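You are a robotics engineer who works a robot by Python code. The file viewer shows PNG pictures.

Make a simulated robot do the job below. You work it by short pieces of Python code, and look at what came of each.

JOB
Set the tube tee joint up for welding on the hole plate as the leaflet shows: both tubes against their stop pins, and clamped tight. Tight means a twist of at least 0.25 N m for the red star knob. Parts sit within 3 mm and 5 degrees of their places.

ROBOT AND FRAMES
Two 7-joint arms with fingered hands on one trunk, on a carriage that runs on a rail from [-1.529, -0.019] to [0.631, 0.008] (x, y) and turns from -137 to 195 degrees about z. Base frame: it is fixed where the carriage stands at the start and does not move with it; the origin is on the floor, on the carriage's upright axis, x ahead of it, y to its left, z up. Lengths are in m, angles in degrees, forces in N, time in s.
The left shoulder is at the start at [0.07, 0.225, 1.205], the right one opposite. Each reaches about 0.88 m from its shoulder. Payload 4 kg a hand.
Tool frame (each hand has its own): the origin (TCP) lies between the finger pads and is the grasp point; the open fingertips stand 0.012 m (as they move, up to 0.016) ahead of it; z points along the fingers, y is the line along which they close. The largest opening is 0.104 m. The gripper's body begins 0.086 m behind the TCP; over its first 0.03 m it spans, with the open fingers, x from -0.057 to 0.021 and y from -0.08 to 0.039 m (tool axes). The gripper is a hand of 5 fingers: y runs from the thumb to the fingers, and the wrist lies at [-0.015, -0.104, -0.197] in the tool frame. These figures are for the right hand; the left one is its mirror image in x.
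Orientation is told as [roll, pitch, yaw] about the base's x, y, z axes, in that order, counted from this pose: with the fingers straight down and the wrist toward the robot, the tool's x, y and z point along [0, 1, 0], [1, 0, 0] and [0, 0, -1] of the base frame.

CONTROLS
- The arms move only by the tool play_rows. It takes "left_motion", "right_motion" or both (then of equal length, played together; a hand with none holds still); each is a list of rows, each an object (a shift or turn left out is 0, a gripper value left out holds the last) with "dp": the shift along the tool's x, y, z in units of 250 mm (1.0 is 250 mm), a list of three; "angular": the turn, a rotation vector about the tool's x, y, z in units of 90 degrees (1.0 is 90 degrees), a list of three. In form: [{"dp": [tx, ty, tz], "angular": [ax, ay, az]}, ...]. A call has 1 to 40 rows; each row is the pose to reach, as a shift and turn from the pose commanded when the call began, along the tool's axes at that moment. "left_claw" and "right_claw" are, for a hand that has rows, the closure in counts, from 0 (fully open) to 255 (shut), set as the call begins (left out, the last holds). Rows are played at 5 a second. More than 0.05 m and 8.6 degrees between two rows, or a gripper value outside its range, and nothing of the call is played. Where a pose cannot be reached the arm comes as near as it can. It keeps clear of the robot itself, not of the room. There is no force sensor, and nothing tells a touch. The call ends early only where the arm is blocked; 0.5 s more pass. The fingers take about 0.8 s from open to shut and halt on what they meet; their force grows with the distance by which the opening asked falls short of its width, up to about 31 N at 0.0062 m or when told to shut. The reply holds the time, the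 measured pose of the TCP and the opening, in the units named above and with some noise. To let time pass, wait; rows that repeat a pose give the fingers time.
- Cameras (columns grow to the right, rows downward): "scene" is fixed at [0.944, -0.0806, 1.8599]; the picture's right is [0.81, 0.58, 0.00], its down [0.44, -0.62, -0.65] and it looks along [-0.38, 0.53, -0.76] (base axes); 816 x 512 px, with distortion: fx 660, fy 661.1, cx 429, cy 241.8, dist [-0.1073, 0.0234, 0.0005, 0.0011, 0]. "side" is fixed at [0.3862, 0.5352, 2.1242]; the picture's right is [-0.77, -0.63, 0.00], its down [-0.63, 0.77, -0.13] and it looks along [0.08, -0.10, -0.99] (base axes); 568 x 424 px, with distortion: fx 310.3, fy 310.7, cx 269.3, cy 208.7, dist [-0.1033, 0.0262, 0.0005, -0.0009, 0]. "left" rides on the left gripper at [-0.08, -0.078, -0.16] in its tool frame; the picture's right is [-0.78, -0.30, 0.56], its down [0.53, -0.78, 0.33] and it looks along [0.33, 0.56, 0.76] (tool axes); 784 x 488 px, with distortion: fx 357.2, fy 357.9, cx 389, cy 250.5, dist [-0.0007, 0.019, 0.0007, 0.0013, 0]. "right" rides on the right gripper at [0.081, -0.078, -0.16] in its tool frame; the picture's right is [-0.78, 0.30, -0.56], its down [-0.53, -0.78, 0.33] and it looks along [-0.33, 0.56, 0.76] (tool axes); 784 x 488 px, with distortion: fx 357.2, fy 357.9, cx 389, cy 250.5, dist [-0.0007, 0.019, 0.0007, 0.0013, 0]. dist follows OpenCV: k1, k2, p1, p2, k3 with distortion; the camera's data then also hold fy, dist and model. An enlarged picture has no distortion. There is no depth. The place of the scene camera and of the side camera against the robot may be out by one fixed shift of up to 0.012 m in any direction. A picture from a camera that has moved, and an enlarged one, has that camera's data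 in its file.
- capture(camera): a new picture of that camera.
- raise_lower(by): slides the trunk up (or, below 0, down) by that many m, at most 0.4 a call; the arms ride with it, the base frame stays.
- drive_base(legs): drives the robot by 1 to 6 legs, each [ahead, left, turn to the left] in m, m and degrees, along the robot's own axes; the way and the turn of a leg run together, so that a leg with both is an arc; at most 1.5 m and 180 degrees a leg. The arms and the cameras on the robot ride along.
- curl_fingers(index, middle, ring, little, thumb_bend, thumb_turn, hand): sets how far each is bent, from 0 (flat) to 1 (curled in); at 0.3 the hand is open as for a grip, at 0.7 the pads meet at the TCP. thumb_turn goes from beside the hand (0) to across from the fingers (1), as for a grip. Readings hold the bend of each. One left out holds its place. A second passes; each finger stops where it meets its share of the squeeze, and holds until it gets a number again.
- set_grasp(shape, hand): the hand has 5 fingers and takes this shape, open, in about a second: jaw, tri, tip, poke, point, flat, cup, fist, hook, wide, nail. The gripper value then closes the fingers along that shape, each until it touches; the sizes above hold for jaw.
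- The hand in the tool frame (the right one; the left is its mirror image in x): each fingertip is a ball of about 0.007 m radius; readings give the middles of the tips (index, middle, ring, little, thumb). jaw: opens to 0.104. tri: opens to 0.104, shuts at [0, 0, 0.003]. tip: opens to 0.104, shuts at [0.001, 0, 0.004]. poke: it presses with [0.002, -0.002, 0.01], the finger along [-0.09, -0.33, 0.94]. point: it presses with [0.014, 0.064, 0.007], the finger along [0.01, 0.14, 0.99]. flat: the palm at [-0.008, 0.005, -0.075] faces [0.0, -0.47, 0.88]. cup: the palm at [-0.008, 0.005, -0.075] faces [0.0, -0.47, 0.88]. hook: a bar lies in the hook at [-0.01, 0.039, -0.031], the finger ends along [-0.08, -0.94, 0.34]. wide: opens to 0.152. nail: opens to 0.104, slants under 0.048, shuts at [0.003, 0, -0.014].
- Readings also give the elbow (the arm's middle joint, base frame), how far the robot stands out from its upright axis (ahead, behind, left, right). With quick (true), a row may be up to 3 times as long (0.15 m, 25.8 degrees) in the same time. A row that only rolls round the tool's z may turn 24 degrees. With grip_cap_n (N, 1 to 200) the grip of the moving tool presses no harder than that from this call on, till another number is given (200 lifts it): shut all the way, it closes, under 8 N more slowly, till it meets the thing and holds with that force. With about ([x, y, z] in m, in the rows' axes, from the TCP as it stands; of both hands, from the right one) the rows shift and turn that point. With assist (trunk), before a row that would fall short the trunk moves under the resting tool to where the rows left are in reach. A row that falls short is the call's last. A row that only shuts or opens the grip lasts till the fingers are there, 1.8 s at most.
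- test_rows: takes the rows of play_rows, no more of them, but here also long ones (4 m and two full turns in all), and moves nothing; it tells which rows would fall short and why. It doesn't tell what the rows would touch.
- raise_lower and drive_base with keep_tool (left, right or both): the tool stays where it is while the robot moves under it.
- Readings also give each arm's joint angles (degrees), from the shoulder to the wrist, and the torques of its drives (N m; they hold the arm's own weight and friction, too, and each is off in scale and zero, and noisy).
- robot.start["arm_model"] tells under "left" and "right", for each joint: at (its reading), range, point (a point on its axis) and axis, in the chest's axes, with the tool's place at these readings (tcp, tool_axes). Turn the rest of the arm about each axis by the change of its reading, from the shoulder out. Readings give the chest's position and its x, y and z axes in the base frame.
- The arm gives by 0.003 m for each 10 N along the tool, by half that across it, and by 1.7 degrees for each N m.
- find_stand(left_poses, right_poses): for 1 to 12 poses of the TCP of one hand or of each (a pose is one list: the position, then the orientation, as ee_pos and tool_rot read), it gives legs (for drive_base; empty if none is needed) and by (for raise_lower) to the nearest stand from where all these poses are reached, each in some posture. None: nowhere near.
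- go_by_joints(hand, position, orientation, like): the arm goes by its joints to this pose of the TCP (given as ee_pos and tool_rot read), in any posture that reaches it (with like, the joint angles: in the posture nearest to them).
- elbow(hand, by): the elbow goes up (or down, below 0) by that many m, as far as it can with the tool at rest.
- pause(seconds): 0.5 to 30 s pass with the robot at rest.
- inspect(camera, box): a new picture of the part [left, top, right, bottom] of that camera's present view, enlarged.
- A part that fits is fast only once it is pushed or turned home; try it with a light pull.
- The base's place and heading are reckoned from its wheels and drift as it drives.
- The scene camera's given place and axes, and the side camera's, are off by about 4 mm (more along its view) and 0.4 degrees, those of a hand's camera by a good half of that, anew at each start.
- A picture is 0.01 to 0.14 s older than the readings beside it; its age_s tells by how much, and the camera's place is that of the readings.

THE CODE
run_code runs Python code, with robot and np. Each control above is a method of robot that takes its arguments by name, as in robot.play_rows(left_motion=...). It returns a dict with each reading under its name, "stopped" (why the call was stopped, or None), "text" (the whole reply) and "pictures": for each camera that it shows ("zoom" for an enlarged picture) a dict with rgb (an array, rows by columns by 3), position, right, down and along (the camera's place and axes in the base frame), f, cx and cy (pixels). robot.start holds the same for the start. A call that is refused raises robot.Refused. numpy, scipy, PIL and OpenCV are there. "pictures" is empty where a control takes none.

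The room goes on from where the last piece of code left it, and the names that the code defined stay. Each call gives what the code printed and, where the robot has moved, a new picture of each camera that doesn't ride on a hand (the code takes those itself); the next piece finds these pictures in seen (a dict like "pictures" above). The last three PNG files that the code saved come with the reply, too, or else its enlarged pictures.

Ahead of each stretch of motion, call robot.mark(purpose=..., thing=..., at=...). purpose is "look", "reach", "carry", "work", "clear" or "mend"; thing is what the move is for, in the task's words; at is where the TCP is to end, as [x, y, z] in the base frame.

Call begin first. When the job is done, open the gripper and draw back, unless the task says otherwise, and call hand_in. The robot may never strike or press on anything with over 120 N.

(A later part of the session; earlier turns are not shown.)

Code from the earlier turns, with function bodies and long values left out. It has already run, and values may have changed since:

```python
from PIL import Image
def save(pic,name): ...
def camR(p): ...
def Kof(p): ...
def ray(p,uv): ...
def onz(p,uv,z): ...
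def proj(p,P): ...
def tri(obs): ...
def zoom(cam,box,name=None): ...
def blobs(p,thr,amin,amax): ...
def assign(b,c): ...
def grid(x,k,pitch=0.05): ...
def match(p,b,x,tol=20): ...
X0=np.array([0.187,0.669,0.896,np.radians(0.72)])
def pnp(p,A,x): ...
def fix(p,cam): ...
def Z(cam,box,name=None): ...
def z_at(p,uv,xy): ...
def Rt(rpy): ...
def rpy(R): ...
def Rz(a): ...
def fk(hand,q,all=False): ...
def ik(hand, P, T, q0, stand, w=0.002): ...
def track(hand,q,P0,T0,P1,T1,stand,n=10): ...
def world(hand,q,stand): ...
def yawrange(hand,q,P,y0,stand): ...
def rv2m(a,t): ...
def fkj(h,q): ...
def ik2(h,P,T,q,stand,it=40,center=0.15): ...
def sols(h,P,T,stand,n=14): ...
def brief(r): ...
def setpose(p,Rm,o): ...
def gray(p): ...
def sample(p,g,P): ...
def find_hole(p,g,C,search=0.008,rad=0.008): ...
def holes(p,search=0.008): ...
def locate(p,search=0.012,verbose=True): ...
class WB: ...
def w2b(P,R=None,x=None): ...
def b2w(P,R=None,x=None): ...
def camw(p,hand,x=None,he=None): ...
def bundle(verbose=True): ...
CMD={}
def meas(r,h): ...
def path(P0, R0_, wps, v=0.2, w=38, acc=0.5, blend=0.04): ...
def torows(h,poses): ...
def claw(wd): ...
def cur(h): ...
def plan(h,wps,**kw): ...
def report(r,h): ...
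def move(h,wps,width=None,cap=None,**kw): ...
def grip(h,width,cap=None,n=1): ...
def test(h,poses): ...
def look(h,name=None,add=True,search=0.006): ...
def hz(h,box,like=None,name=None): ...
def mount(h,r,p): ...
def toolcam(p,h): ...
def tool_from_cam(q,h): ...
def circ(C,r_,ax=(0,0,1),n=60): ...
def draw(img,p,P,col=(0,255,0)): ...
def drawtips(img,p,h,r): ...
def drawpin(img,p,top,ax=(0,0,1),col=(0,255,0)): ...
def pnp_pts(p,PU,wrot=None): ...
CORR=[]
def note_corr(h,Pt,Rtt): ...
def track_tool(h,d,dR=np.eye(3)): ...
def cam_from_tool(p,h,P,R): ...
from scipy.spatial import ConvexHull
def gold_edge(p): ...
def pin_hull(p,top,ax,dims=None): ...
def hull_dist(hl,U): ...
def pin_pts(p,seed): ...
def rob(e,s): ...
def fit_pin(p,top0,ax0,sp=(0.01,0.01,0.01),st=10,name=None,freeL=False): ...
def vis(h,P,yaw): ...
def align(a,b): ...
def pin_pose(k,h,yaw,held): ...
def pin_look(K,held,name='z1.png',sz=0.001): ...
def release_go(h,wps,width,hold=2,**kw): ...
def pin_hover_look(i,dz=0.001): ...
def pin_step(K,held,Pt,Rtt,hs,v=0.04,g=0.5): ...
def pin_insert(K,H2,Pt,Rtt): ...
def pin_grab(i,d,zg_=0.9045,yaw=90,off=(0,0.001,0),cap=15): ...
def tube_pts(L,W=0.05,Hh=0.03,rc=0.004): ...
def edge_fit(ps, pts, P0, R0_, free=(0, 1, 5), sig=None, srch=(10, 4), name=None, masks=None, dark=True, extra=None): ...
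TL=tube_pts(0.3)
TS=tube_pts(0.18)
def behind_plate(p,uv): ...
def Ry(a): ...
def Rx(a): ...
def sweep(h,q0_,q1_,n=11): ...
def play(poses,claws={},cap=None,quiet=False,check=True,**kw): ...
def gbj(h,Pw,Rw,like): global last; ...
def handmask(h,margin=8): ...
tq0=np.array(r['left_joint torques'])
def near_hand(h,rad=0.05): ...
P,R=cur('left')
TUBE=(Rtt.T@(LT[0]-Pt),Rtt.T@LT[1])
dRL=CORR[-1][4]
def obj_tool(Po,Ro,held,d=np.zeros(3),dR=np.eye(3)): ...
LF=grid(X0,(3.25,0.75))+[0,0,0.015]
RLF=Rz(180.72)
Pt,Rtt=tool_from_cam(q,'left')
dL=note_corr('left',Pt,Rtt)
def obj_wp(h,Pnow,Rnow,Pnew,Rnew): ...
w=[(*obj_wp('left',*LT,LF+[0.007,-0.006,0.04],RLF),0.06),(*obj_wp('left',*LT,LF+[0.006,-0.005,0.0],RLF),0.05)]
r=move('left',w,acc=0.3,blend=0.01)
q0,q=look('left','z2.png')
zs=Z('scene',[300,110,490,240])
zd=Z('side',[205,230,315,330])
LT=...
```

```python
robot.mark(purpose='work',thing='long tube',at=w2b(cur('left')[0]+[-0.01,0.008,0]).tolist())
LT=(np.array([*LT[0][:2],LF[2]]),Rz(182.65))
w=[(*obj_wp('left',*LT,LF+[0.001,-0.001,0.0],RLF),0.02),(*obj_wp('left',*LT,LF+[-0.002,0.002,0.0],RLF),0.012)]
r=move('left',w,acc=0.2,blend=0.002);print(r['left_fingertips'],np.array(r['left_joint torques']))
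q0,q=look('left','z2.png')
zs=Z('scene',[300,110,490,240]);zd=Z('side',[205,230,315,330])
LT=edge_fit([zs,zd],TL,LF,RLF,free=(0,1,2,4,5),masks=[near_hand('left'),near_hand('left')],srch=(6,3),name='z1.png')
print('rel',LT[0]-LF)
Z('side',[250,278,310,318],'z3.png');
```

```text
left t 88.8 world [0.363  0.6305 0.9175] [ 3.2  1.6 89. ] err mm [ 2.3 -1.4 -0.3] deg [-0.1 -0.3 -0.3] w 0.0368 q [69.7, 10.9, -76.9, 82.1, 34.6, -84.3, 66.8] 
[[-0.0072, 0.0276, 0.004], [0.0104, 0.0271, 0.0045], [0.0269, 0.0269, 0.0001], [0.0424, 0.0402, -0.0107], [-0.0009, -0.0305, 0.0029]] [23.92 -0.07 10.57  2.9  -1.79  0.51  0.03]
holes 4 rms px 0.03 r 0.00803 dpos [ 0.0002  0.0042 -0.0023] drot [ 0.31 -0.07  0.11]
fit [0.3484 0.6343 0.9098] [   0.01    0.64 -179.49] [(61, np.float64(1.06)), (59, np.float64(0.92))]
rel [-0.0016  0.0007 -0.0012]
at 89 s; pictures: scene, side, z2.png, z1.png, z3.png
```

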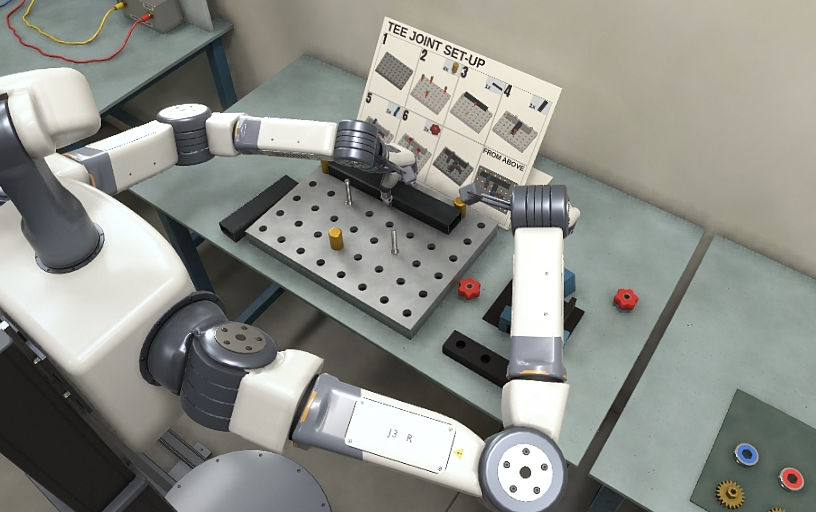

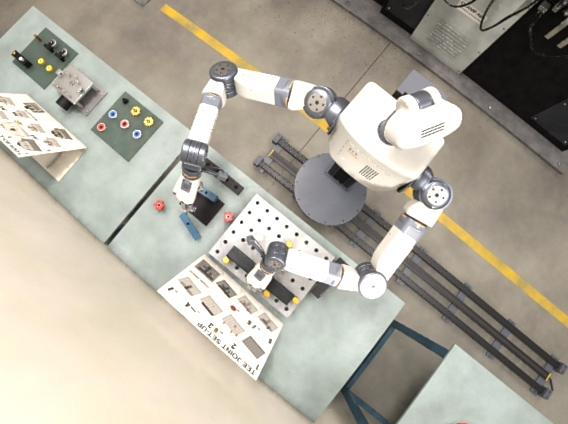

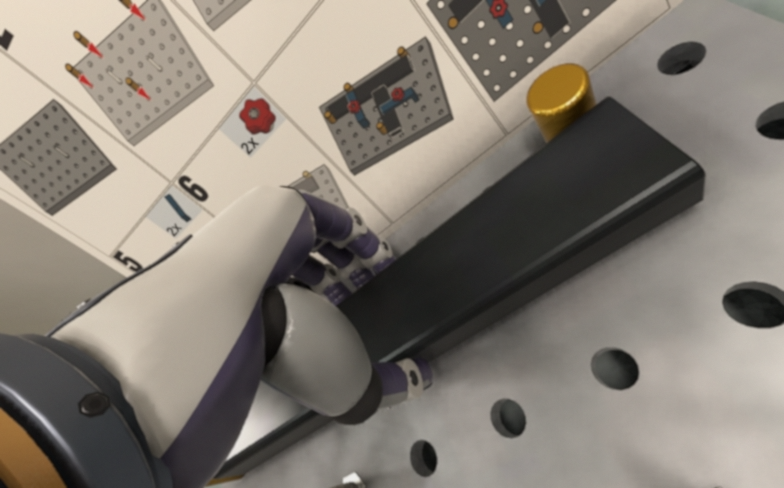

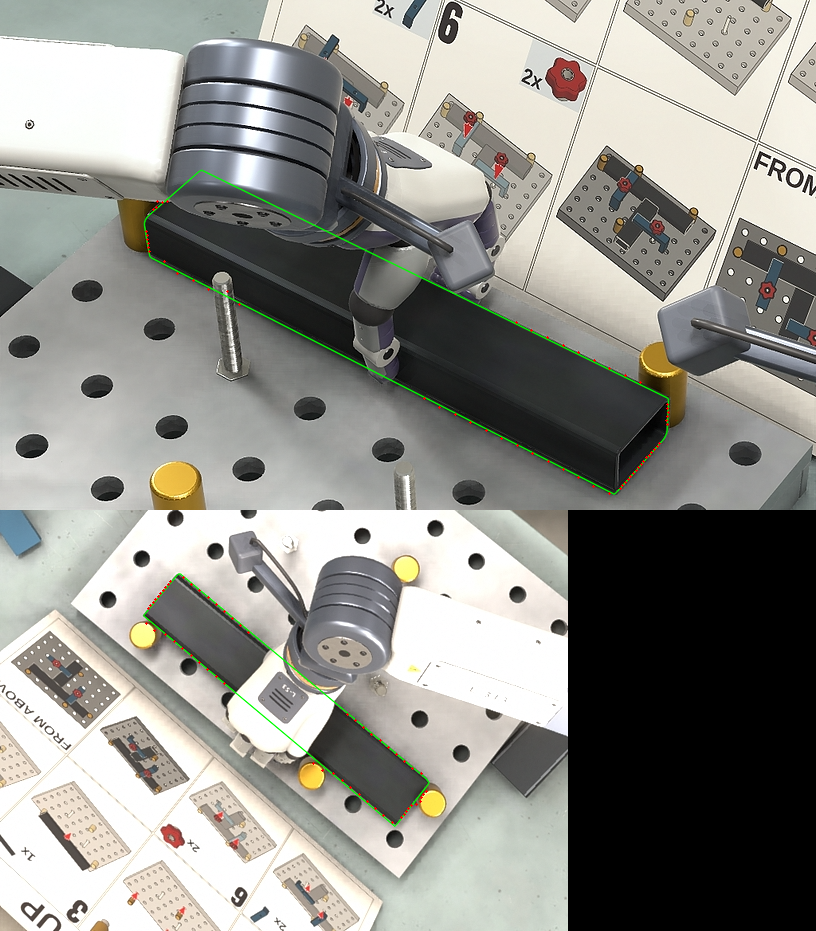

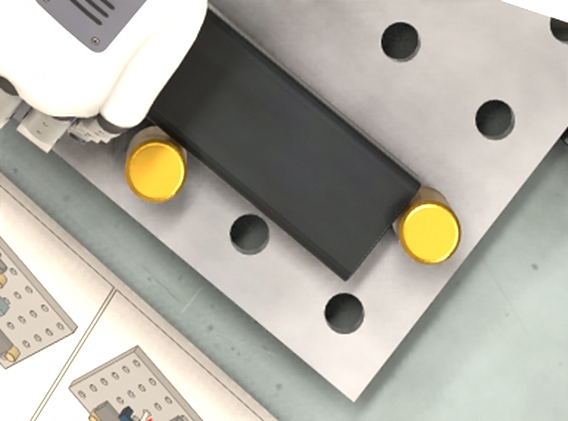

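```python
d5=Z('side',[300,252,355,302])
print('plate edge',[Rz(-0.72)@(onz(d5,u,0.896)-X0[:3]) for u in[(343,47),(54,420)]])
print('tube top',onz(d5,[(392,52),(457,117),(202,386),(140,325)],0.89))
robot.mark(purpose='clear',thing='long tube',at=w2b([-0.10,0.58,1.03]).tolist())
P0,Rc=cur('left')
pl=[CMD['left']]*2+plan('left',[(P0+[0.002,-0.002,0.11],Rc,0.15),([0.27,0.61,1.04],75),([-0.10,0.58,1.03],12)],blend=0.05)
r=play({'left':pl},{'left':claw(0.066)})
zs=Z('scene',[300,125,490,245]);zd=Z('side',[205,230,315,330])
LT=edge_fit([zs,zd],TL,LF,RLF,free=(0,1,5),srch=(5,3),name='z1.png');print('rel',LT[0]-LF)
```

```text
plate edge [array([-0.0261, -0.2746, -0.    ]), array([-0.026 , -0.0513, -0.    ])]
tube top [[0.1436 0.3801 0.89  ]
 [0.1006 0.3844 0.89  ]
 [0.1166 0.5608 0.89  ]
 [0.1567 0.5576 0.89  ]]
left t 93.9 world [-0.0986  0.5799  1.0313] [-0.1 -0.2 12. ] err mm [ 1.4 -0.2  1.3] deg [-0.1 -0.2 -0. ] w 0.0663 q [69.5, 59.7, -50.3, 63.1, 107.1, -94.9, -73.4] 
fit [0.3496 0.6331 0.911 ] [   0.      0.   -179.25] [(104, np.float64(0.62)), (80, np.float64(0.99))]
rel [-0.0003 -0.0005  0.    ]
at 94 s; pictures: scene, side, z1.png
```

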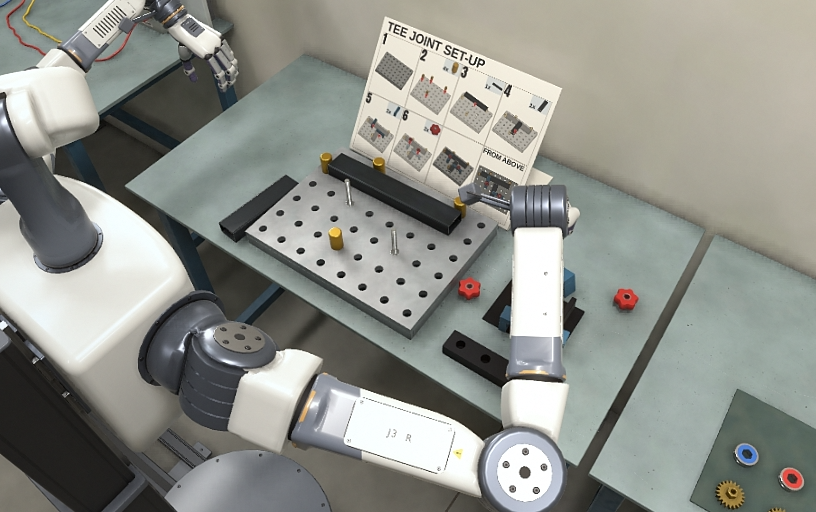

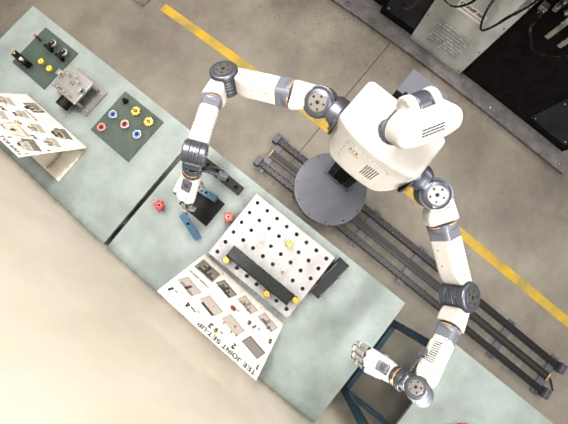

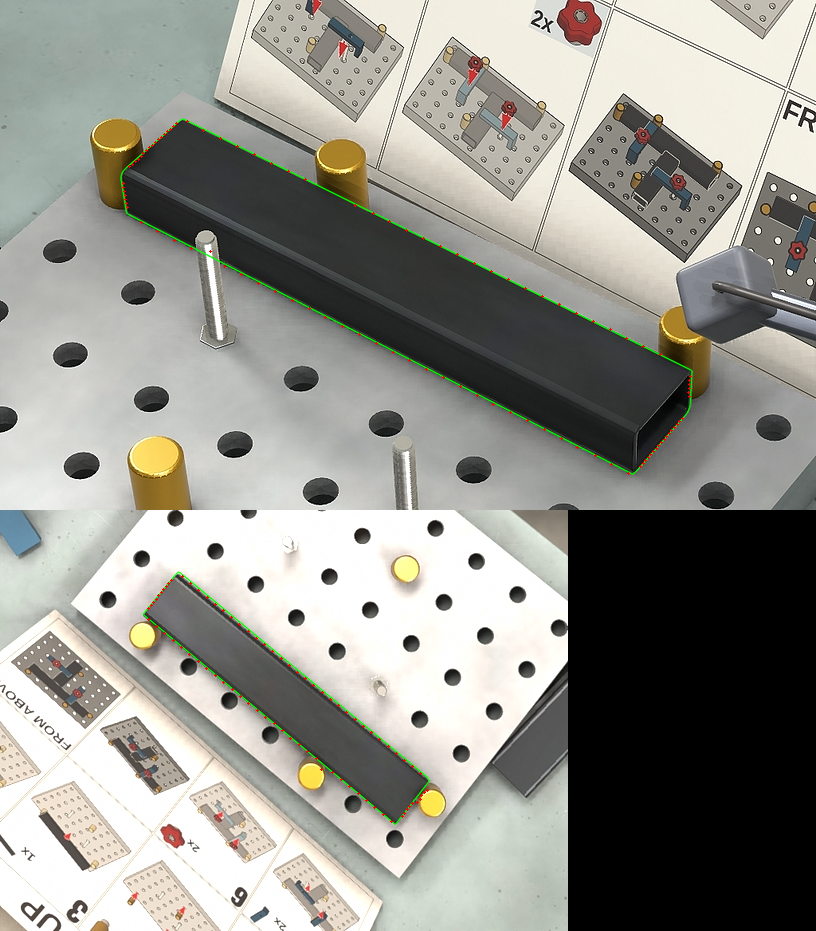

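```python
SC=np.array([0.1298,0.4704,0.875]);SY=84.8;RgS=Rt([0,0,SY+90]);uS=Rz(SY)[:,0]
THUMB=np.array([0,-0.0408,0.003])
T0=SC-0.002*uS+Rz(SY-90)[:,0]*0.0248
robot.mark(purpose='reach',thing='short tube',at=w2b(T0-RgS@THUMB+[0,0,0.02]).tolist())
r=robot.set_grasp(shape='jaw',hand='right');last=r
CMD['right']=((CMD['right'][0]+meas(r,'right')[0])/2,CMD['right'][1])
Hv=T0-RgS@THUMB;Hv[2]=0.925;print(T0,Hv)
dd=np.array([0,-0.001,0])
r=move('right',[([0.45,0.51,1.04],135),(Hv+dd+[0.01,0,0.085],RgS),(Hv+dd,RgS,0.12)],width=0.066,blend=0.07);print(r['right_fingertips'])
q0,q=look('right','z2.png')
if q is not None:Pt,Rtt=tool_from_cam(q,'right');d=note_corr('right',Pt,Rtt)
else:Pt,Rtt=cur('right')
def show_tips(cam,box,h,Pt,Rtt,name):
    z=Z(cam,box);img=z['rgb'].copy()
    for f in last[h+'_fingertips']:draw(img,z,circ(Pt+Rtt@np.array(f),0.007,z['along']),(255,0,0))
    Image.fromarray(img).save(name);return z
show_tips('scene',[215,150,315,240],'right',Pt,Rtt,'z1.png');show_tips('side',[300,252,360,302],'right',Pt,Rtt,'z3.png');
```

```text
[0.1543 0.4662 0.875 ] [0.1137 0.4699 0.925 ]
right t 100.0 world [0.1161 0.472  0.9187] [ -0.    0.4 174.5] err mm [ 2.4  3.2 -6.3] deg [-0.  -0.4 -0.3] w 0.0657 q [73.0, -1.8, -84.7, 79.6, 75.5, -56.1, -6.4] 
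[[0.0061, 0.0399, 0.0035], [-0.0106, 0.0404, 0.004], [-0.0275, 0.0408, 0.0], [-0.0431, 0.0429, -0.0122], [-0.0003, -0.0403, 0.0026]]
too few holes 1
at 100 s; pictures: scene, side, z2.png, z1.png, z3.png
```

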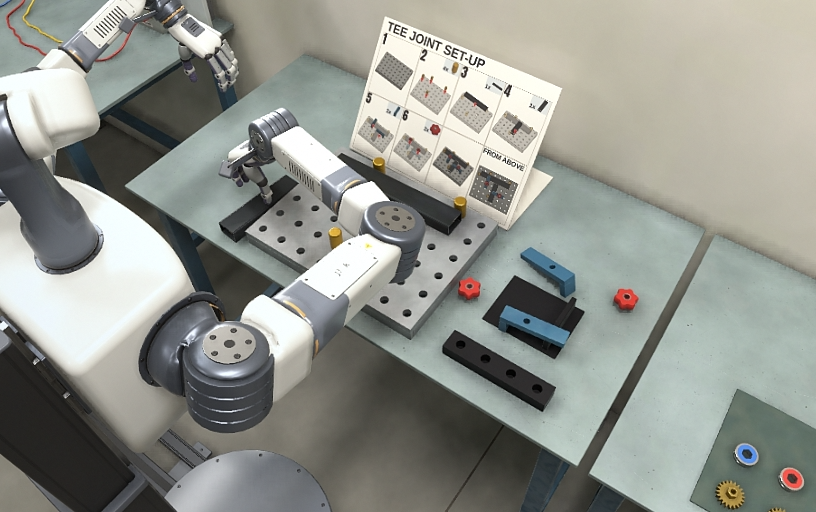

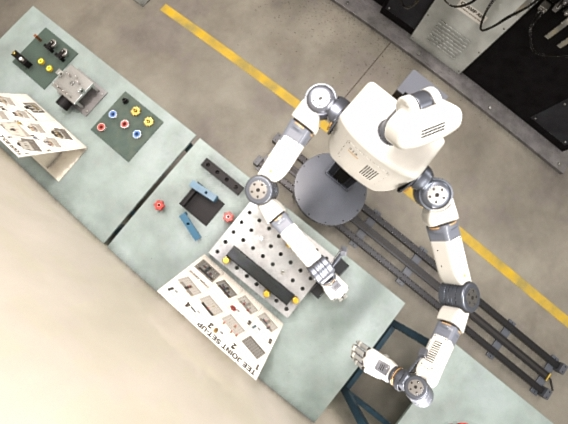

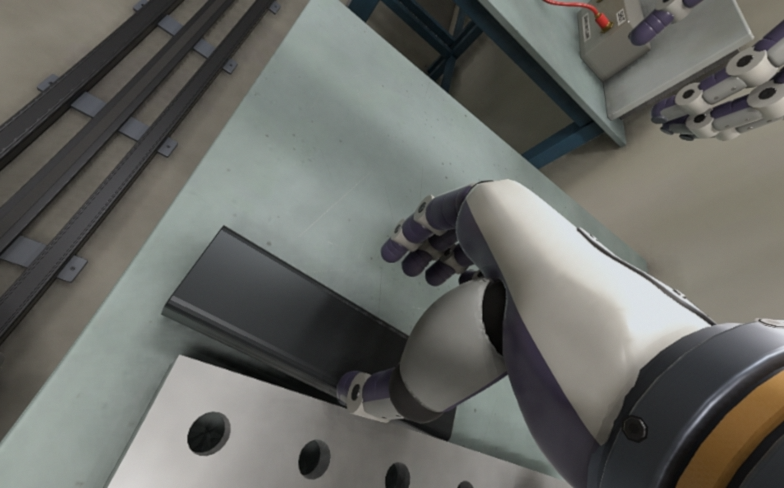

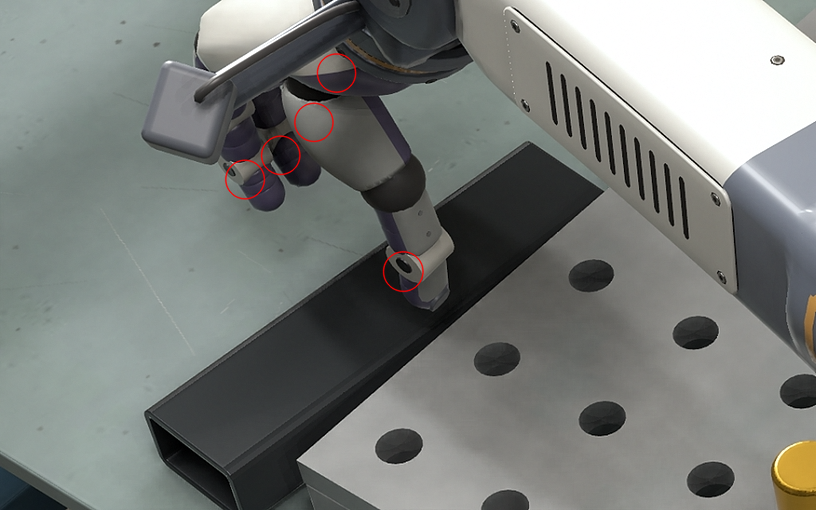

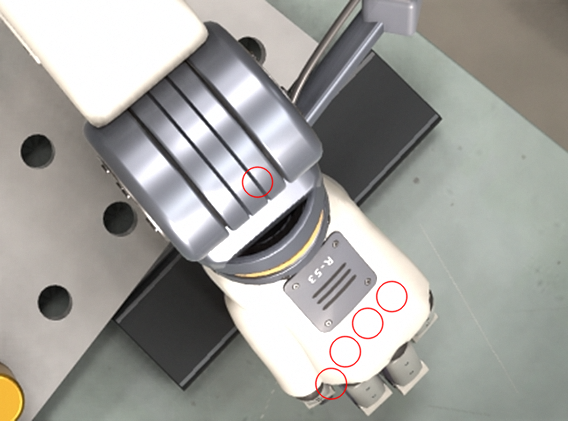

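```python
CMD['right']=meas(last,'right')
q=pnp_pts(q0,[(grid(X0,(0,5)),(208.5,433.5)),(grid(X0,(0,4)),(314,459.5)),(grid(X0,(-0.5,5.5)),(180,354)),([0.1006,0.3844,0.89],(222,228)),([0.1436,0.3801,0.89],(169,298))],wrot=0.15)
Pt,Rtt=tool_from_cam(q,'right');d=note_corr('right',Pt,Rtt);print('thumb',Pt+Rtt@np.array(last['right_fingertips'][4]))
z=show_tips('scene',[215,150,315,240],'right',Pt,Rtt,'z1.png')
ST=edge_fit([q,z],TS,SC,Rz(SY),masks=[lambda p,u:handmask('right')(p,u) or behind_plate(p,u),lambda p,u:near_hand('right')(p,u) or behind_plate(p,u)],srch=(3,2),name='z2.png')
```

```text
pnp res [-0.4 -0.3  0.2 -0.3 -2.7  0.2  1.7 -0.1  1.7  0.4] dpos [ 0.0017  0.002  -0.0011] drot [ 0.04 -0.06 -0.09]
corr mm [-1.2 -1.8  1.2] deg [-0.06  0.06 -0.08]
thumb [0.1575 0.4703 0.9152]
fit [0.1307 0.4702 0.875 ] [ 0.    0.   84.78] [(54, np.float64(0.78)), (48, np.float64(0.4))]
at 100 s; pictures: z1.png, z2.png
```

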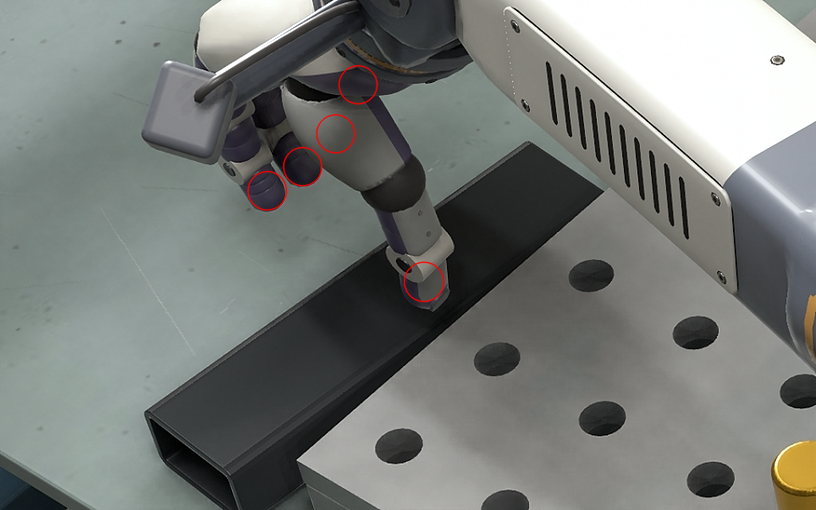

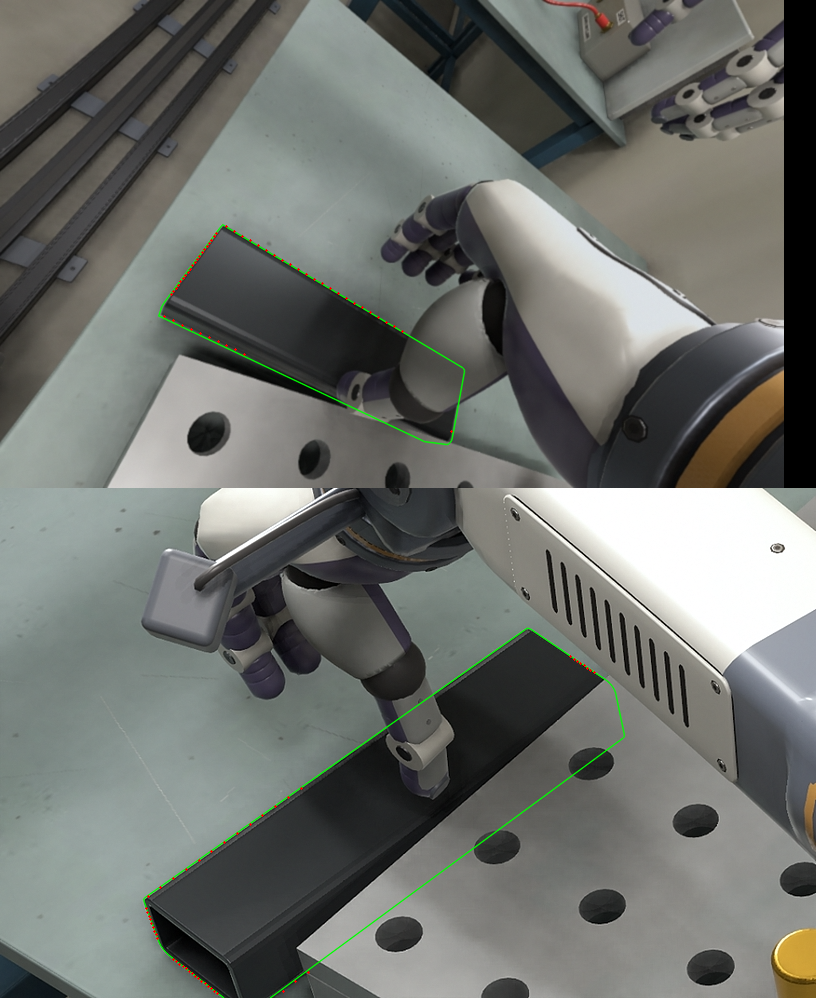

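```python
th=Pt+Rtt@np.array([-0.0003,-0.0403,0.003]);P,R=cur('right');nS=Rz(SY+90)[:,0]
A_=P+np.array([0.1545,0.4668,0.8935])-th
robot.mark(purpose='work',thing='short tube',at=w2b(A_+nS*0.025).tolist())
r=move('right',[(A_+[0,0,0.008],R,0.05),(A_,R,0.025),(A_+nS*0.025,R,0.035)],acc=0.3,blend=0.002);print(r['right_fingertips'],r['right_joint torques'])
q0,q=look('right','z2.png');Pt,Rtt=track_tool('right',d)
z=show_tips('scene',[205,150,305,240],'right',Pt,Rtt,'z1.png')
```

```text
right t 102.0 world [0.091  0.4686 0.9012] [ -0.1   1.1 174.4] err mm [ 2.9 -2.1  3.9] deg [ 0.  -0.7 -0.1] w 0.0668 q [71.4, -6.8, -85.5, 73.3, 74.4, -55.2, -7.7] 
[[0.0061, 0.0399, 0.0035], [-0.0106, 0.0404, 0.004], [-0.0275, 0.0408, 0.0], [-0.0431, 0.0429, -0.0122], [0.0011, -0.0424, 0.0031]] [16.07, -3.55, 2.94, -0.4, -0.01, 1.09, -0.27]
too few holes 0
at 102 s; pictures: scene, side, z2.png, z1.png
```

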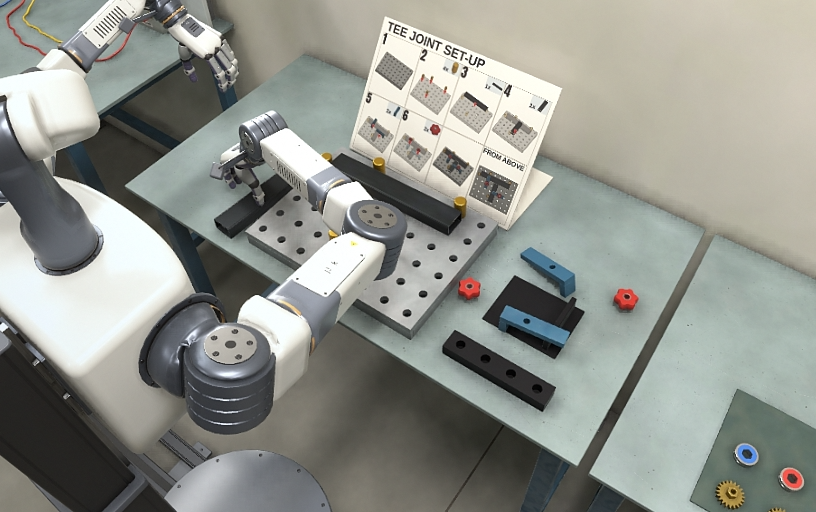

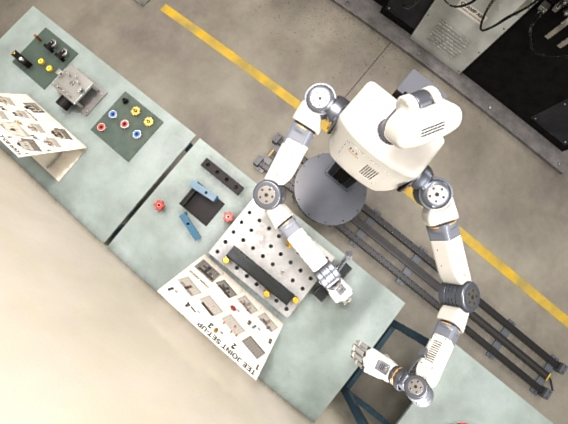

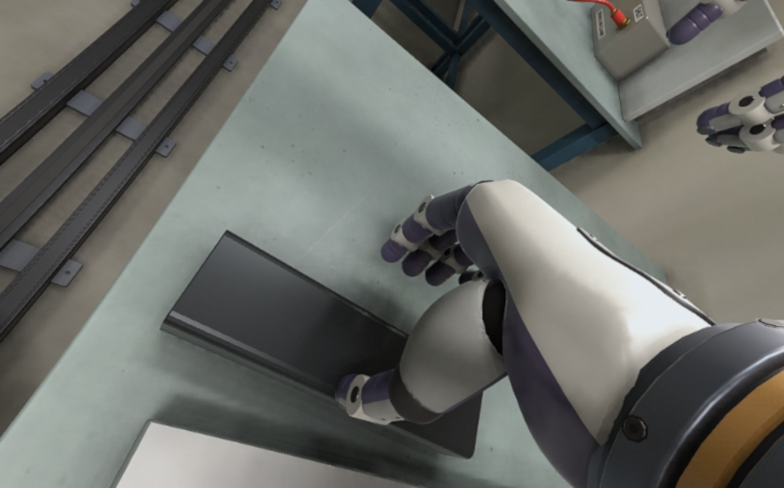

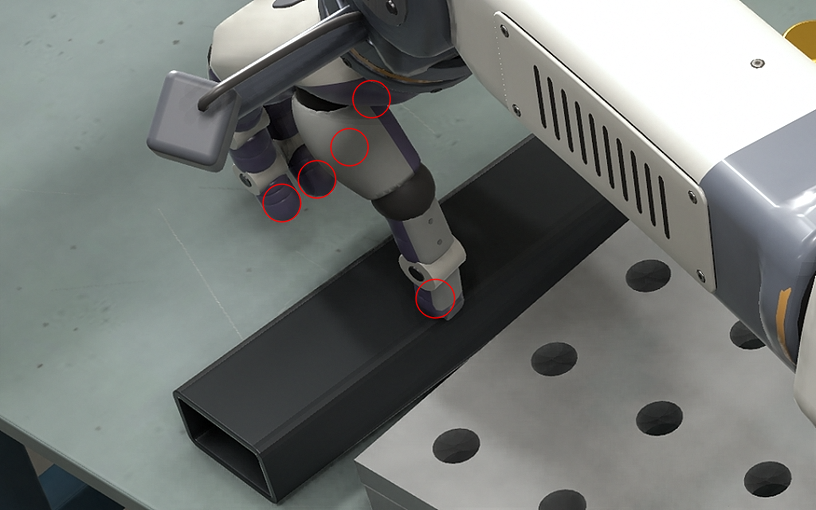

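```python
Pm,Rm_=b2w(*meas(last,'right'));qh=cam_from_tool(q0,'right',Pm-d,Rm_);zd=Z('side',[305,255,365,305])
print(onz(z,[(179,390),(253,446)],0.89))
ST=edge_fit([qh,z,zd],TS,SC+nS*0.018,Rz(SY),masks=[lambda p,u:handmask('right')(p,u) or behind_plate(p,u),lambda p,u:near_hand('right')(p,u) or behind_plate(p,u) or u[0]>440,lambda p,u:near_hand('right')(p,u) or behind_plate(p,u)],srch=(14,6,3),name='z2.png')
```

```text
[[0.0863 0.3842 0.89  ]
 [0.1274 0.3807 0.89  ]]
fit [0.1133 0.4713 0.875 ] [ 0.    0.   85.89] [(68, np.float64(1.83)), (48, np.float64(0.37)), (57, np.float64(0.47))]
at 102 s; pictures: z2.png
```

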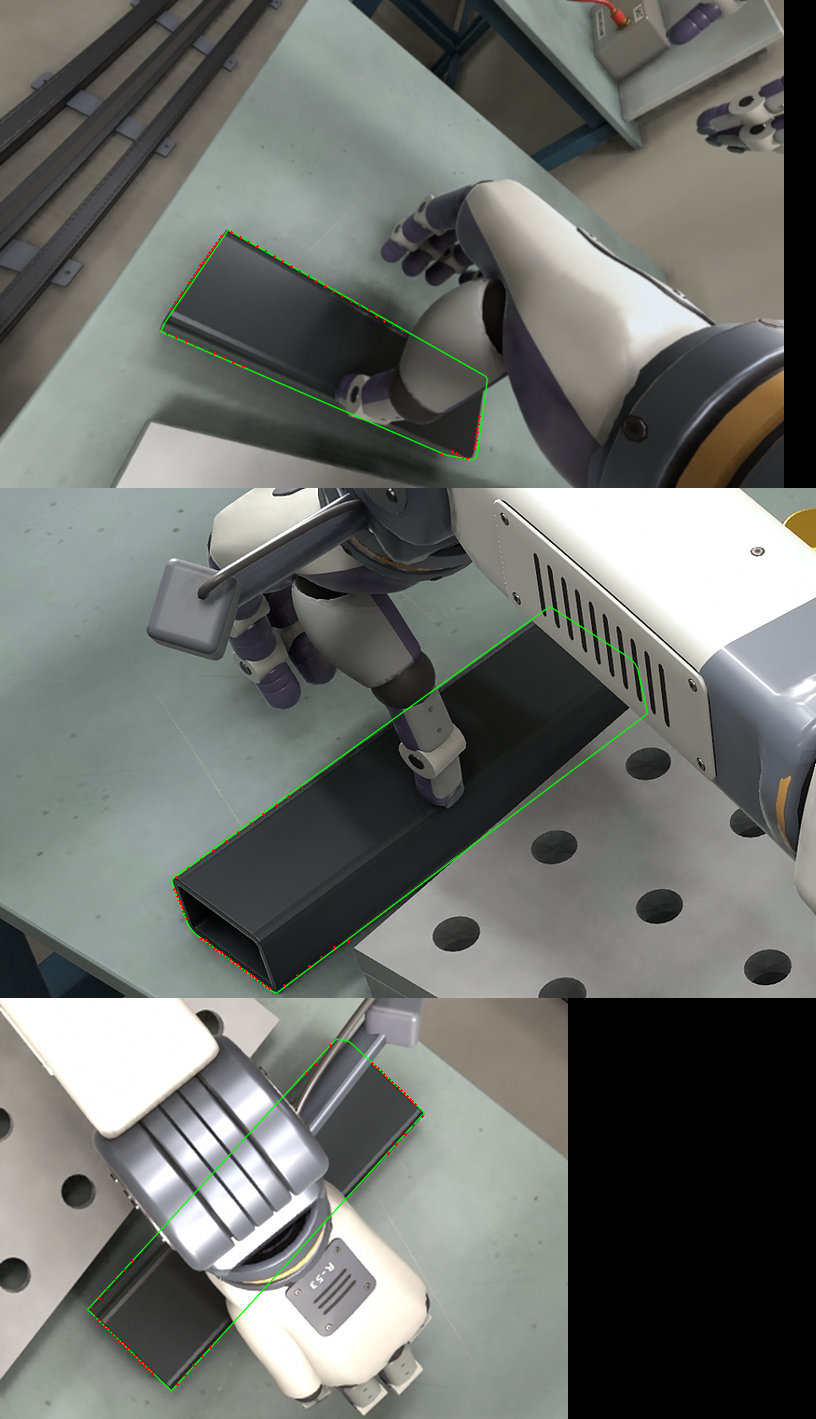

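```python
SC=ST[0].copy();SY=85.9;RgS=Rt([0,0,SY+90]);uS=Rz(SY)[:,0];nS=Rz(SY+90)[:,0]
G=SC-0.002*uS+0.002*nS+[0,0,0.0025];P,R=cur('right')
robot.mark(purpose='reach',thing='short tube',at=w2b(G).tolist())
Gu=G+d;Gu[2]=P[2]+0.013
r=move('right',[(P+[0.001,0,0.013],R,0.05),(Gu,RgS,0.05),(G+d,RgS,0.05)],width=0.060,acc=0.3,blend=0.005);print(r['right_fingertips'])
err=np.linalg.norm(meas(r,'right')[0]-CMD['right'][0])
if err<0.004:
    r=grip('right',0.0);print(r['right_fingertips'])
q0,q=look('right','z2.png');Pt,Rtt=track_tool('right',d)
z=show_tips('scene',[205,150,305,240],'right',Pt,Rtt,'z1.png')
```

```text
right t 104.1 world [0.1048 0.4653 0.8986] [ -0.7  -2.5 176.2] err mm [-5.1 -2.5 19.9] deg [0.9 2.5 0.3] w 0.0599 q [69.9, -2.4, -85.5, 77.8, 74.6, -51.7, -10.0] 
[[0.0065, 0.0375, 0.0038], [-0.0113, 0.0348, 0.0003], [-0.0263, 0.0381, -0.0008], [-0.0433, 0.0399, -0.0124], [0.0, -0.0385, 0.0036]]
too few holes 0
at 104 s; pictures: scene, side, z2.png, z1.png
```

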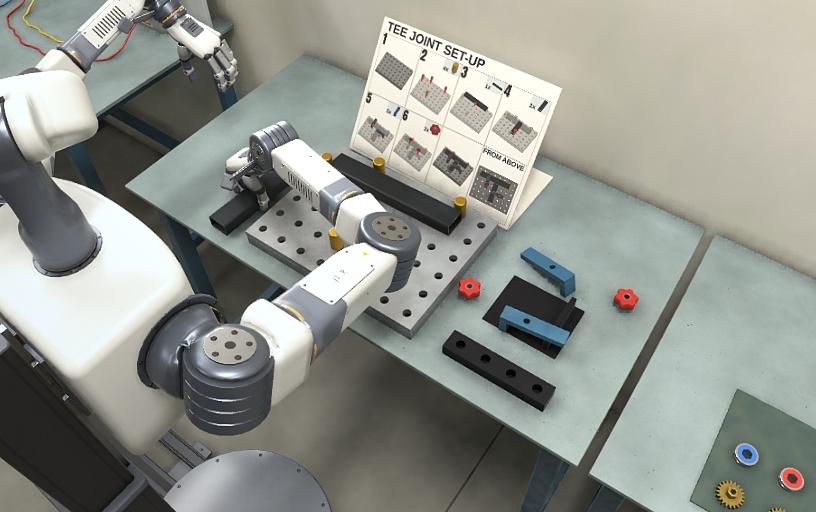

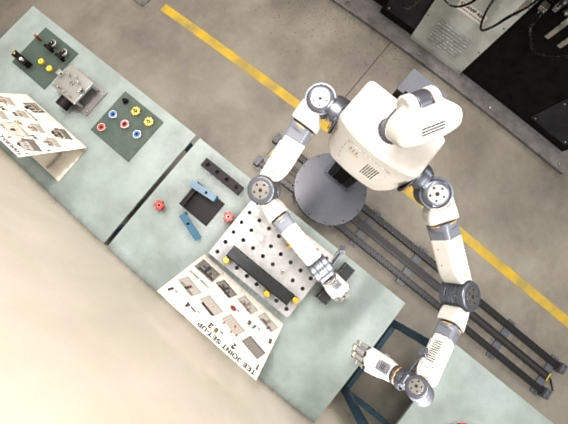

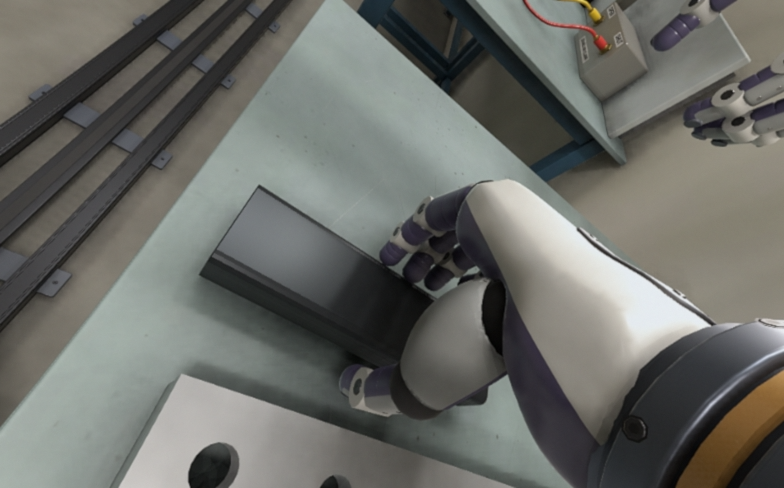

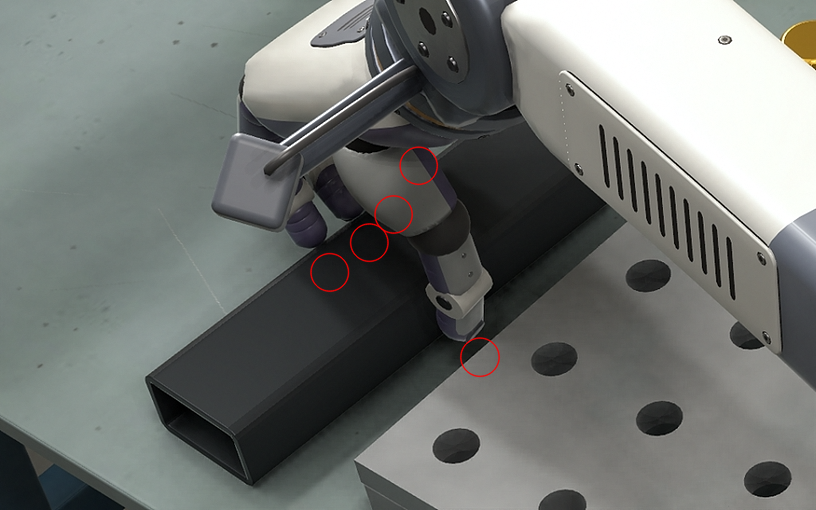

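```python
Pm,Rm_=b2w(*meas(last,'right'));qh=cam_from_tool(q0,'right',Pm-d,Rm_);zd=Z('side',[305,255,365,305])
c2=onz(z,[(151,375),(233,436)],0.89);print(c2)
yaw0=np.degrees(np.arctan2(*(c2[1]-c2[0])[[1,0]]))+90
ST=edge_fit([qh,z,zd],TS,np.array([*(c2.mean(0)+Rz(86)[:,0]*0.09)[:2],0.875]),Rz(86),masks=[lambda p,u:handmask('right')(p,u) or behind_plate(p,u),lambda p,u:near_hand('right')(p,u) or behind_plate(p,u) or u[0]>440,lambda p,u:near_hand('right')(p,u) or behind_plate(p,u)],srch=(14,6,3),name='z2.png')
```

```text
[[0.0726 0.3834 0.89  ]
 [0.1182 0.3799 0.89  ]]
fit [0.0961 0.4717 0.875 ] [ 0.    0.   87.82] [(50, np.float64(1.83)), (52, np.float64(0.16)), (65, np.float64(0.35))]
at 104 s; pictures: z2.png
```

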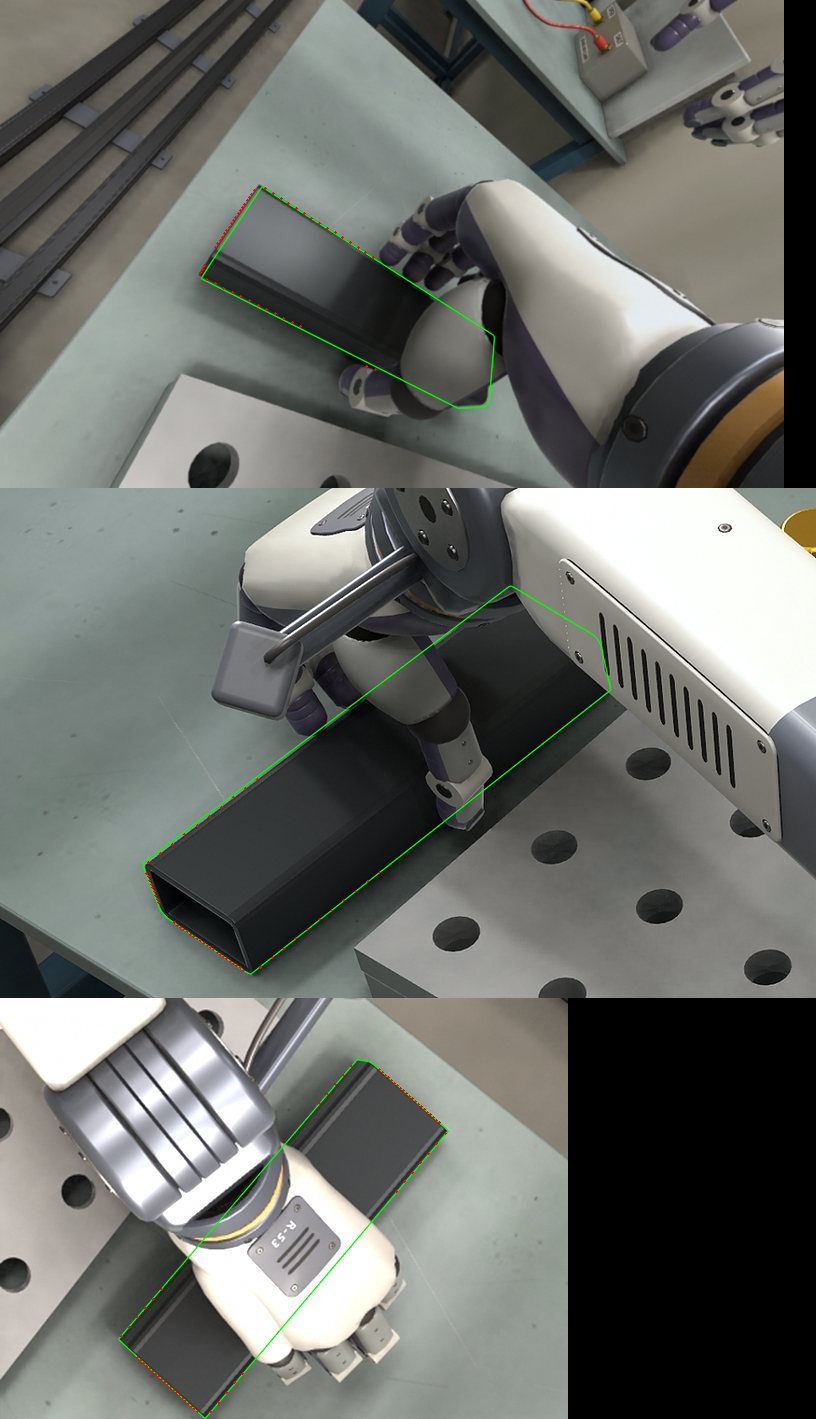

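```python
SC=ST[0].copy();SY=87.8;RgS=Rt([0,0,SY+90]);uS=Rz(SY)[:,0];nS=Rz(SY+90)[:,0]
G=SC-0.002*uS+[0,0,0.0025];P,R=cur('right')
robot.mark(purpose='mend',thing='short tube',at=w2b(G).tolist())
Gu=G+d;Gu[2]=0.912
r=move('right',[(P+[0,0,0.022],R,0.05),(P+[0,0,0.032],R,0.05),(Gu,RgS,0.05)],acc=0.3,blend=0.004)
q0,q=look('right');Pm,Rm_=b2w(*meas(last,'right'));qh=cam_from_tool(q0,'right',Pm-d,Rm_);zd=Z('side',[305,255,365,305]);z=Z('scene',[205,150,305,240])
ST=edge_fit([qh,z,zd],TS,SC,Rz(SY),masks=[lambda p,u:handmask('right')(p,u) or behind_plate(p,u),lambda p,u:near_hand('right')(p,u) or behind_plate(p,u) or u[0]>440,lambda p,u:near_hand('right')(p,u) or behind_plate(p,u)],srch=(14,6,3),name='z2.png')
```

```text
right t 106.2 world [0.0935 0.4656 0.9117] [ -0.   -0.  177.8] err mm [-1.2 -2.3 -0.3] deg [ 0.  0. -0.] w 0.06 q [71.7, -5.4, -84.2, 75.1, 77.1, -55.8, -11.6] 
too few holes 0
fit [0.0962 0.4717 0.875 ] [ 0.    0.   87.95] [(60, np.float64(1.59)), (59, np.float64(0.65)), (63, np.float64(0.34))]
at 106 s; pictures: scene, side, z2.png
```

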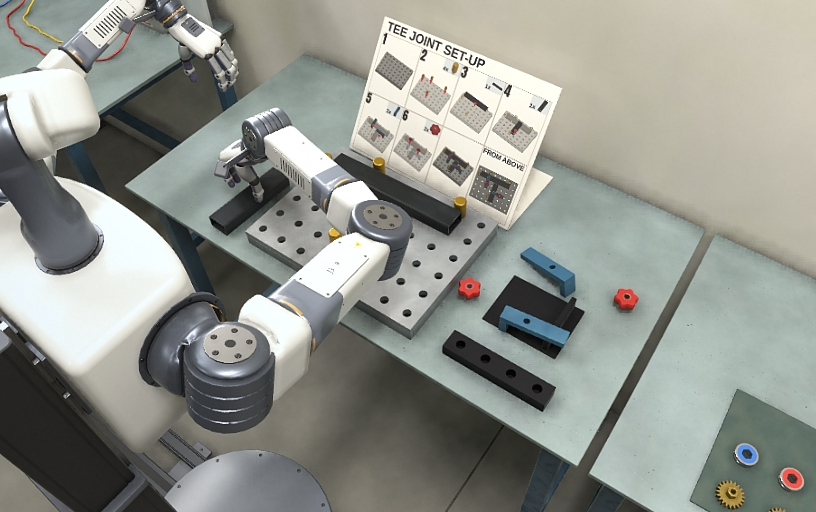

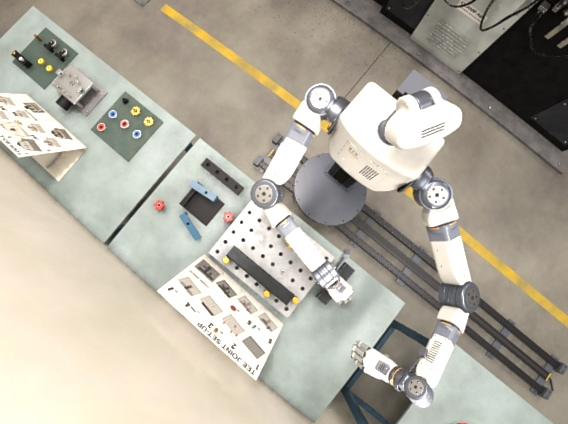

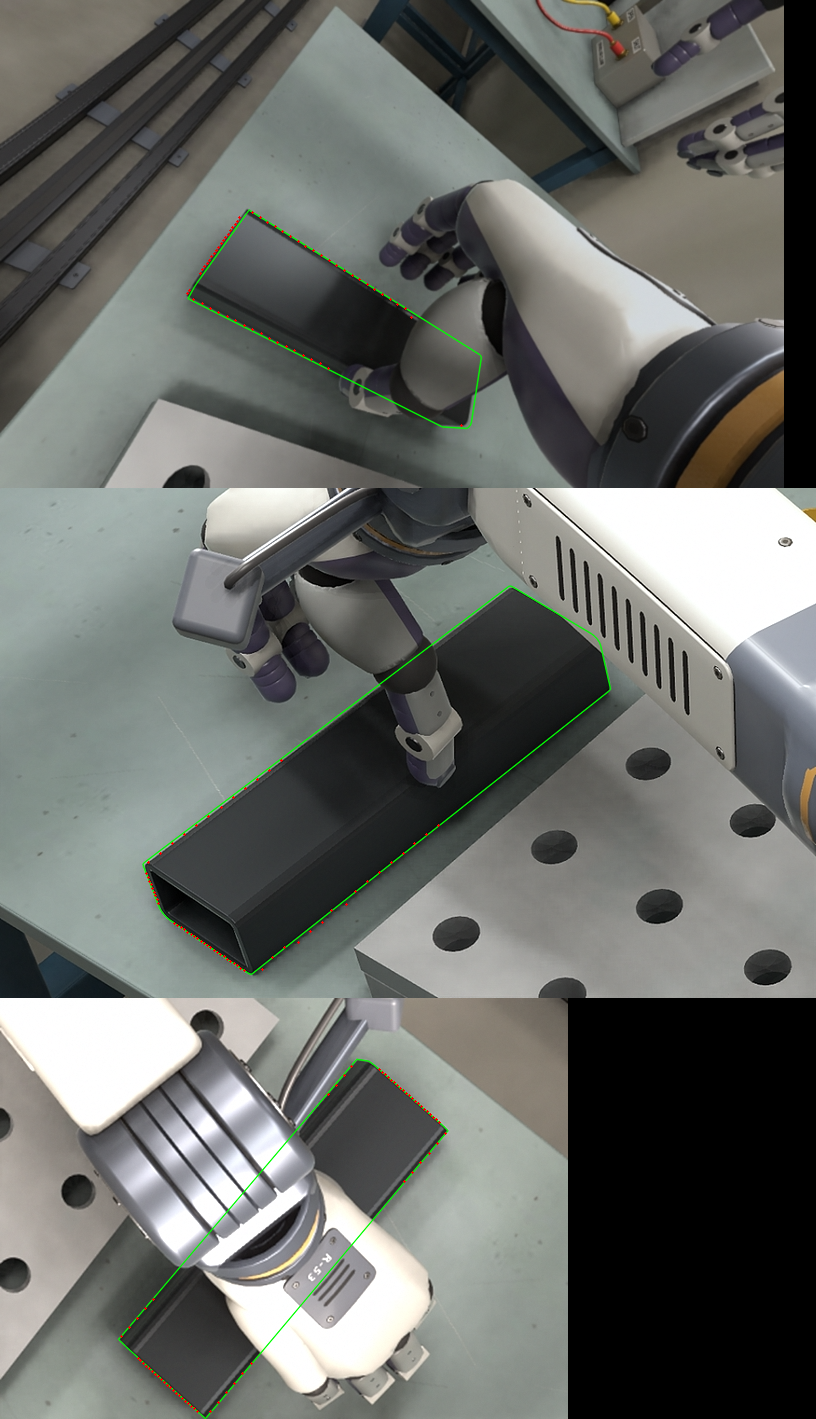

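```python
robot.mark(purpose='reach',thing='short tube',at=w2b(G).tolist())
r=move('right',[(G+d+[0.0005,0,0],RgS,0.05)],width=0.072,acc=0.2)
err=np.linalg.norm(meas(r,'right')[0]-CMD['right'][0])
if err<0.004:
    r=grip('right',0.0);print(r['right_fingertips'])
q0,q=look('right');Pm,Rm_=b2w(*meas(last,'right'));qh=cam_from_tool(q0,'right',Pm-d,Rm_);zd=Z('side',[305,255,365,305]);z=Z('scene',[205,150,305,240])
ST=edge_fit([z,zd],TS,SC,Rz(SY),masks=[lambda p,u:near_hand('right')(p,u) or behind_plate(p,u) or u[0]>440,lambda p,u:near_hand('right')(p,u) or behind_plate(p,u)],srch=(10,6,3),name='z2.png')
S2=edge_fit([qh],TS,*ST,masks=[lambda p,u:handmask('right')(p,u) or behind_plate(p,u)],srch=(8,3),name='z1.png')
TUBE=(Rm_.T@(S2[0]-(Pm-d)),Rm_.T@S2[1]);print(TUBE)
```

```text
right t 107.5 world [0.0955 0.4644 0.8796] [ -0.   -0.  177.8] err mm [ 0.3 -3.4  0.8] deg [ 0.  0. -0.] w 0.0717 q [68.7, -5.7, -85.7, 73.0, 75.5, -53.4, -13.6] 
right t 109.4 world [0.0957 0.4645 0.8795] [  0.1  -0.1 178. ] err mm [ 0.5 -3.3  0.7] deg [-0.1  0.1  0.2] w 0.0436 q [68.7, -5.7, -85.6, 72.9, 75.7, -53.5, -13.9] 
[[0.0064, 0.0274, 0.0051], [-0.0111, 0.0268, 0.0036], [-0.0269, 0.027, -0.0003], [-0.0427, 0.0275, -0.0116], [0.0005, -0.033, 0.0033]]
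too few holes 0
fit [0.0969 0.4717 0.875 ] [ 0.    0.   87.68] [(51, np.float64(0.42)), (65, np.float64(0.27))]
fit [0.0976 0.4696 0.875 ] [ 0.    0.   87.66] [(64, np.float64(0.46))]
(array([-0.0033, -0.0006,  0.0033]), array([[-1.    , -0.0054,  0.0012],
       [-0.0054,  1.    ,  0.0023],
       [-0.0012,  0.0023, -1.    ]]))
at 109 s; pictures: scene, side, z2.png, z1.png
```

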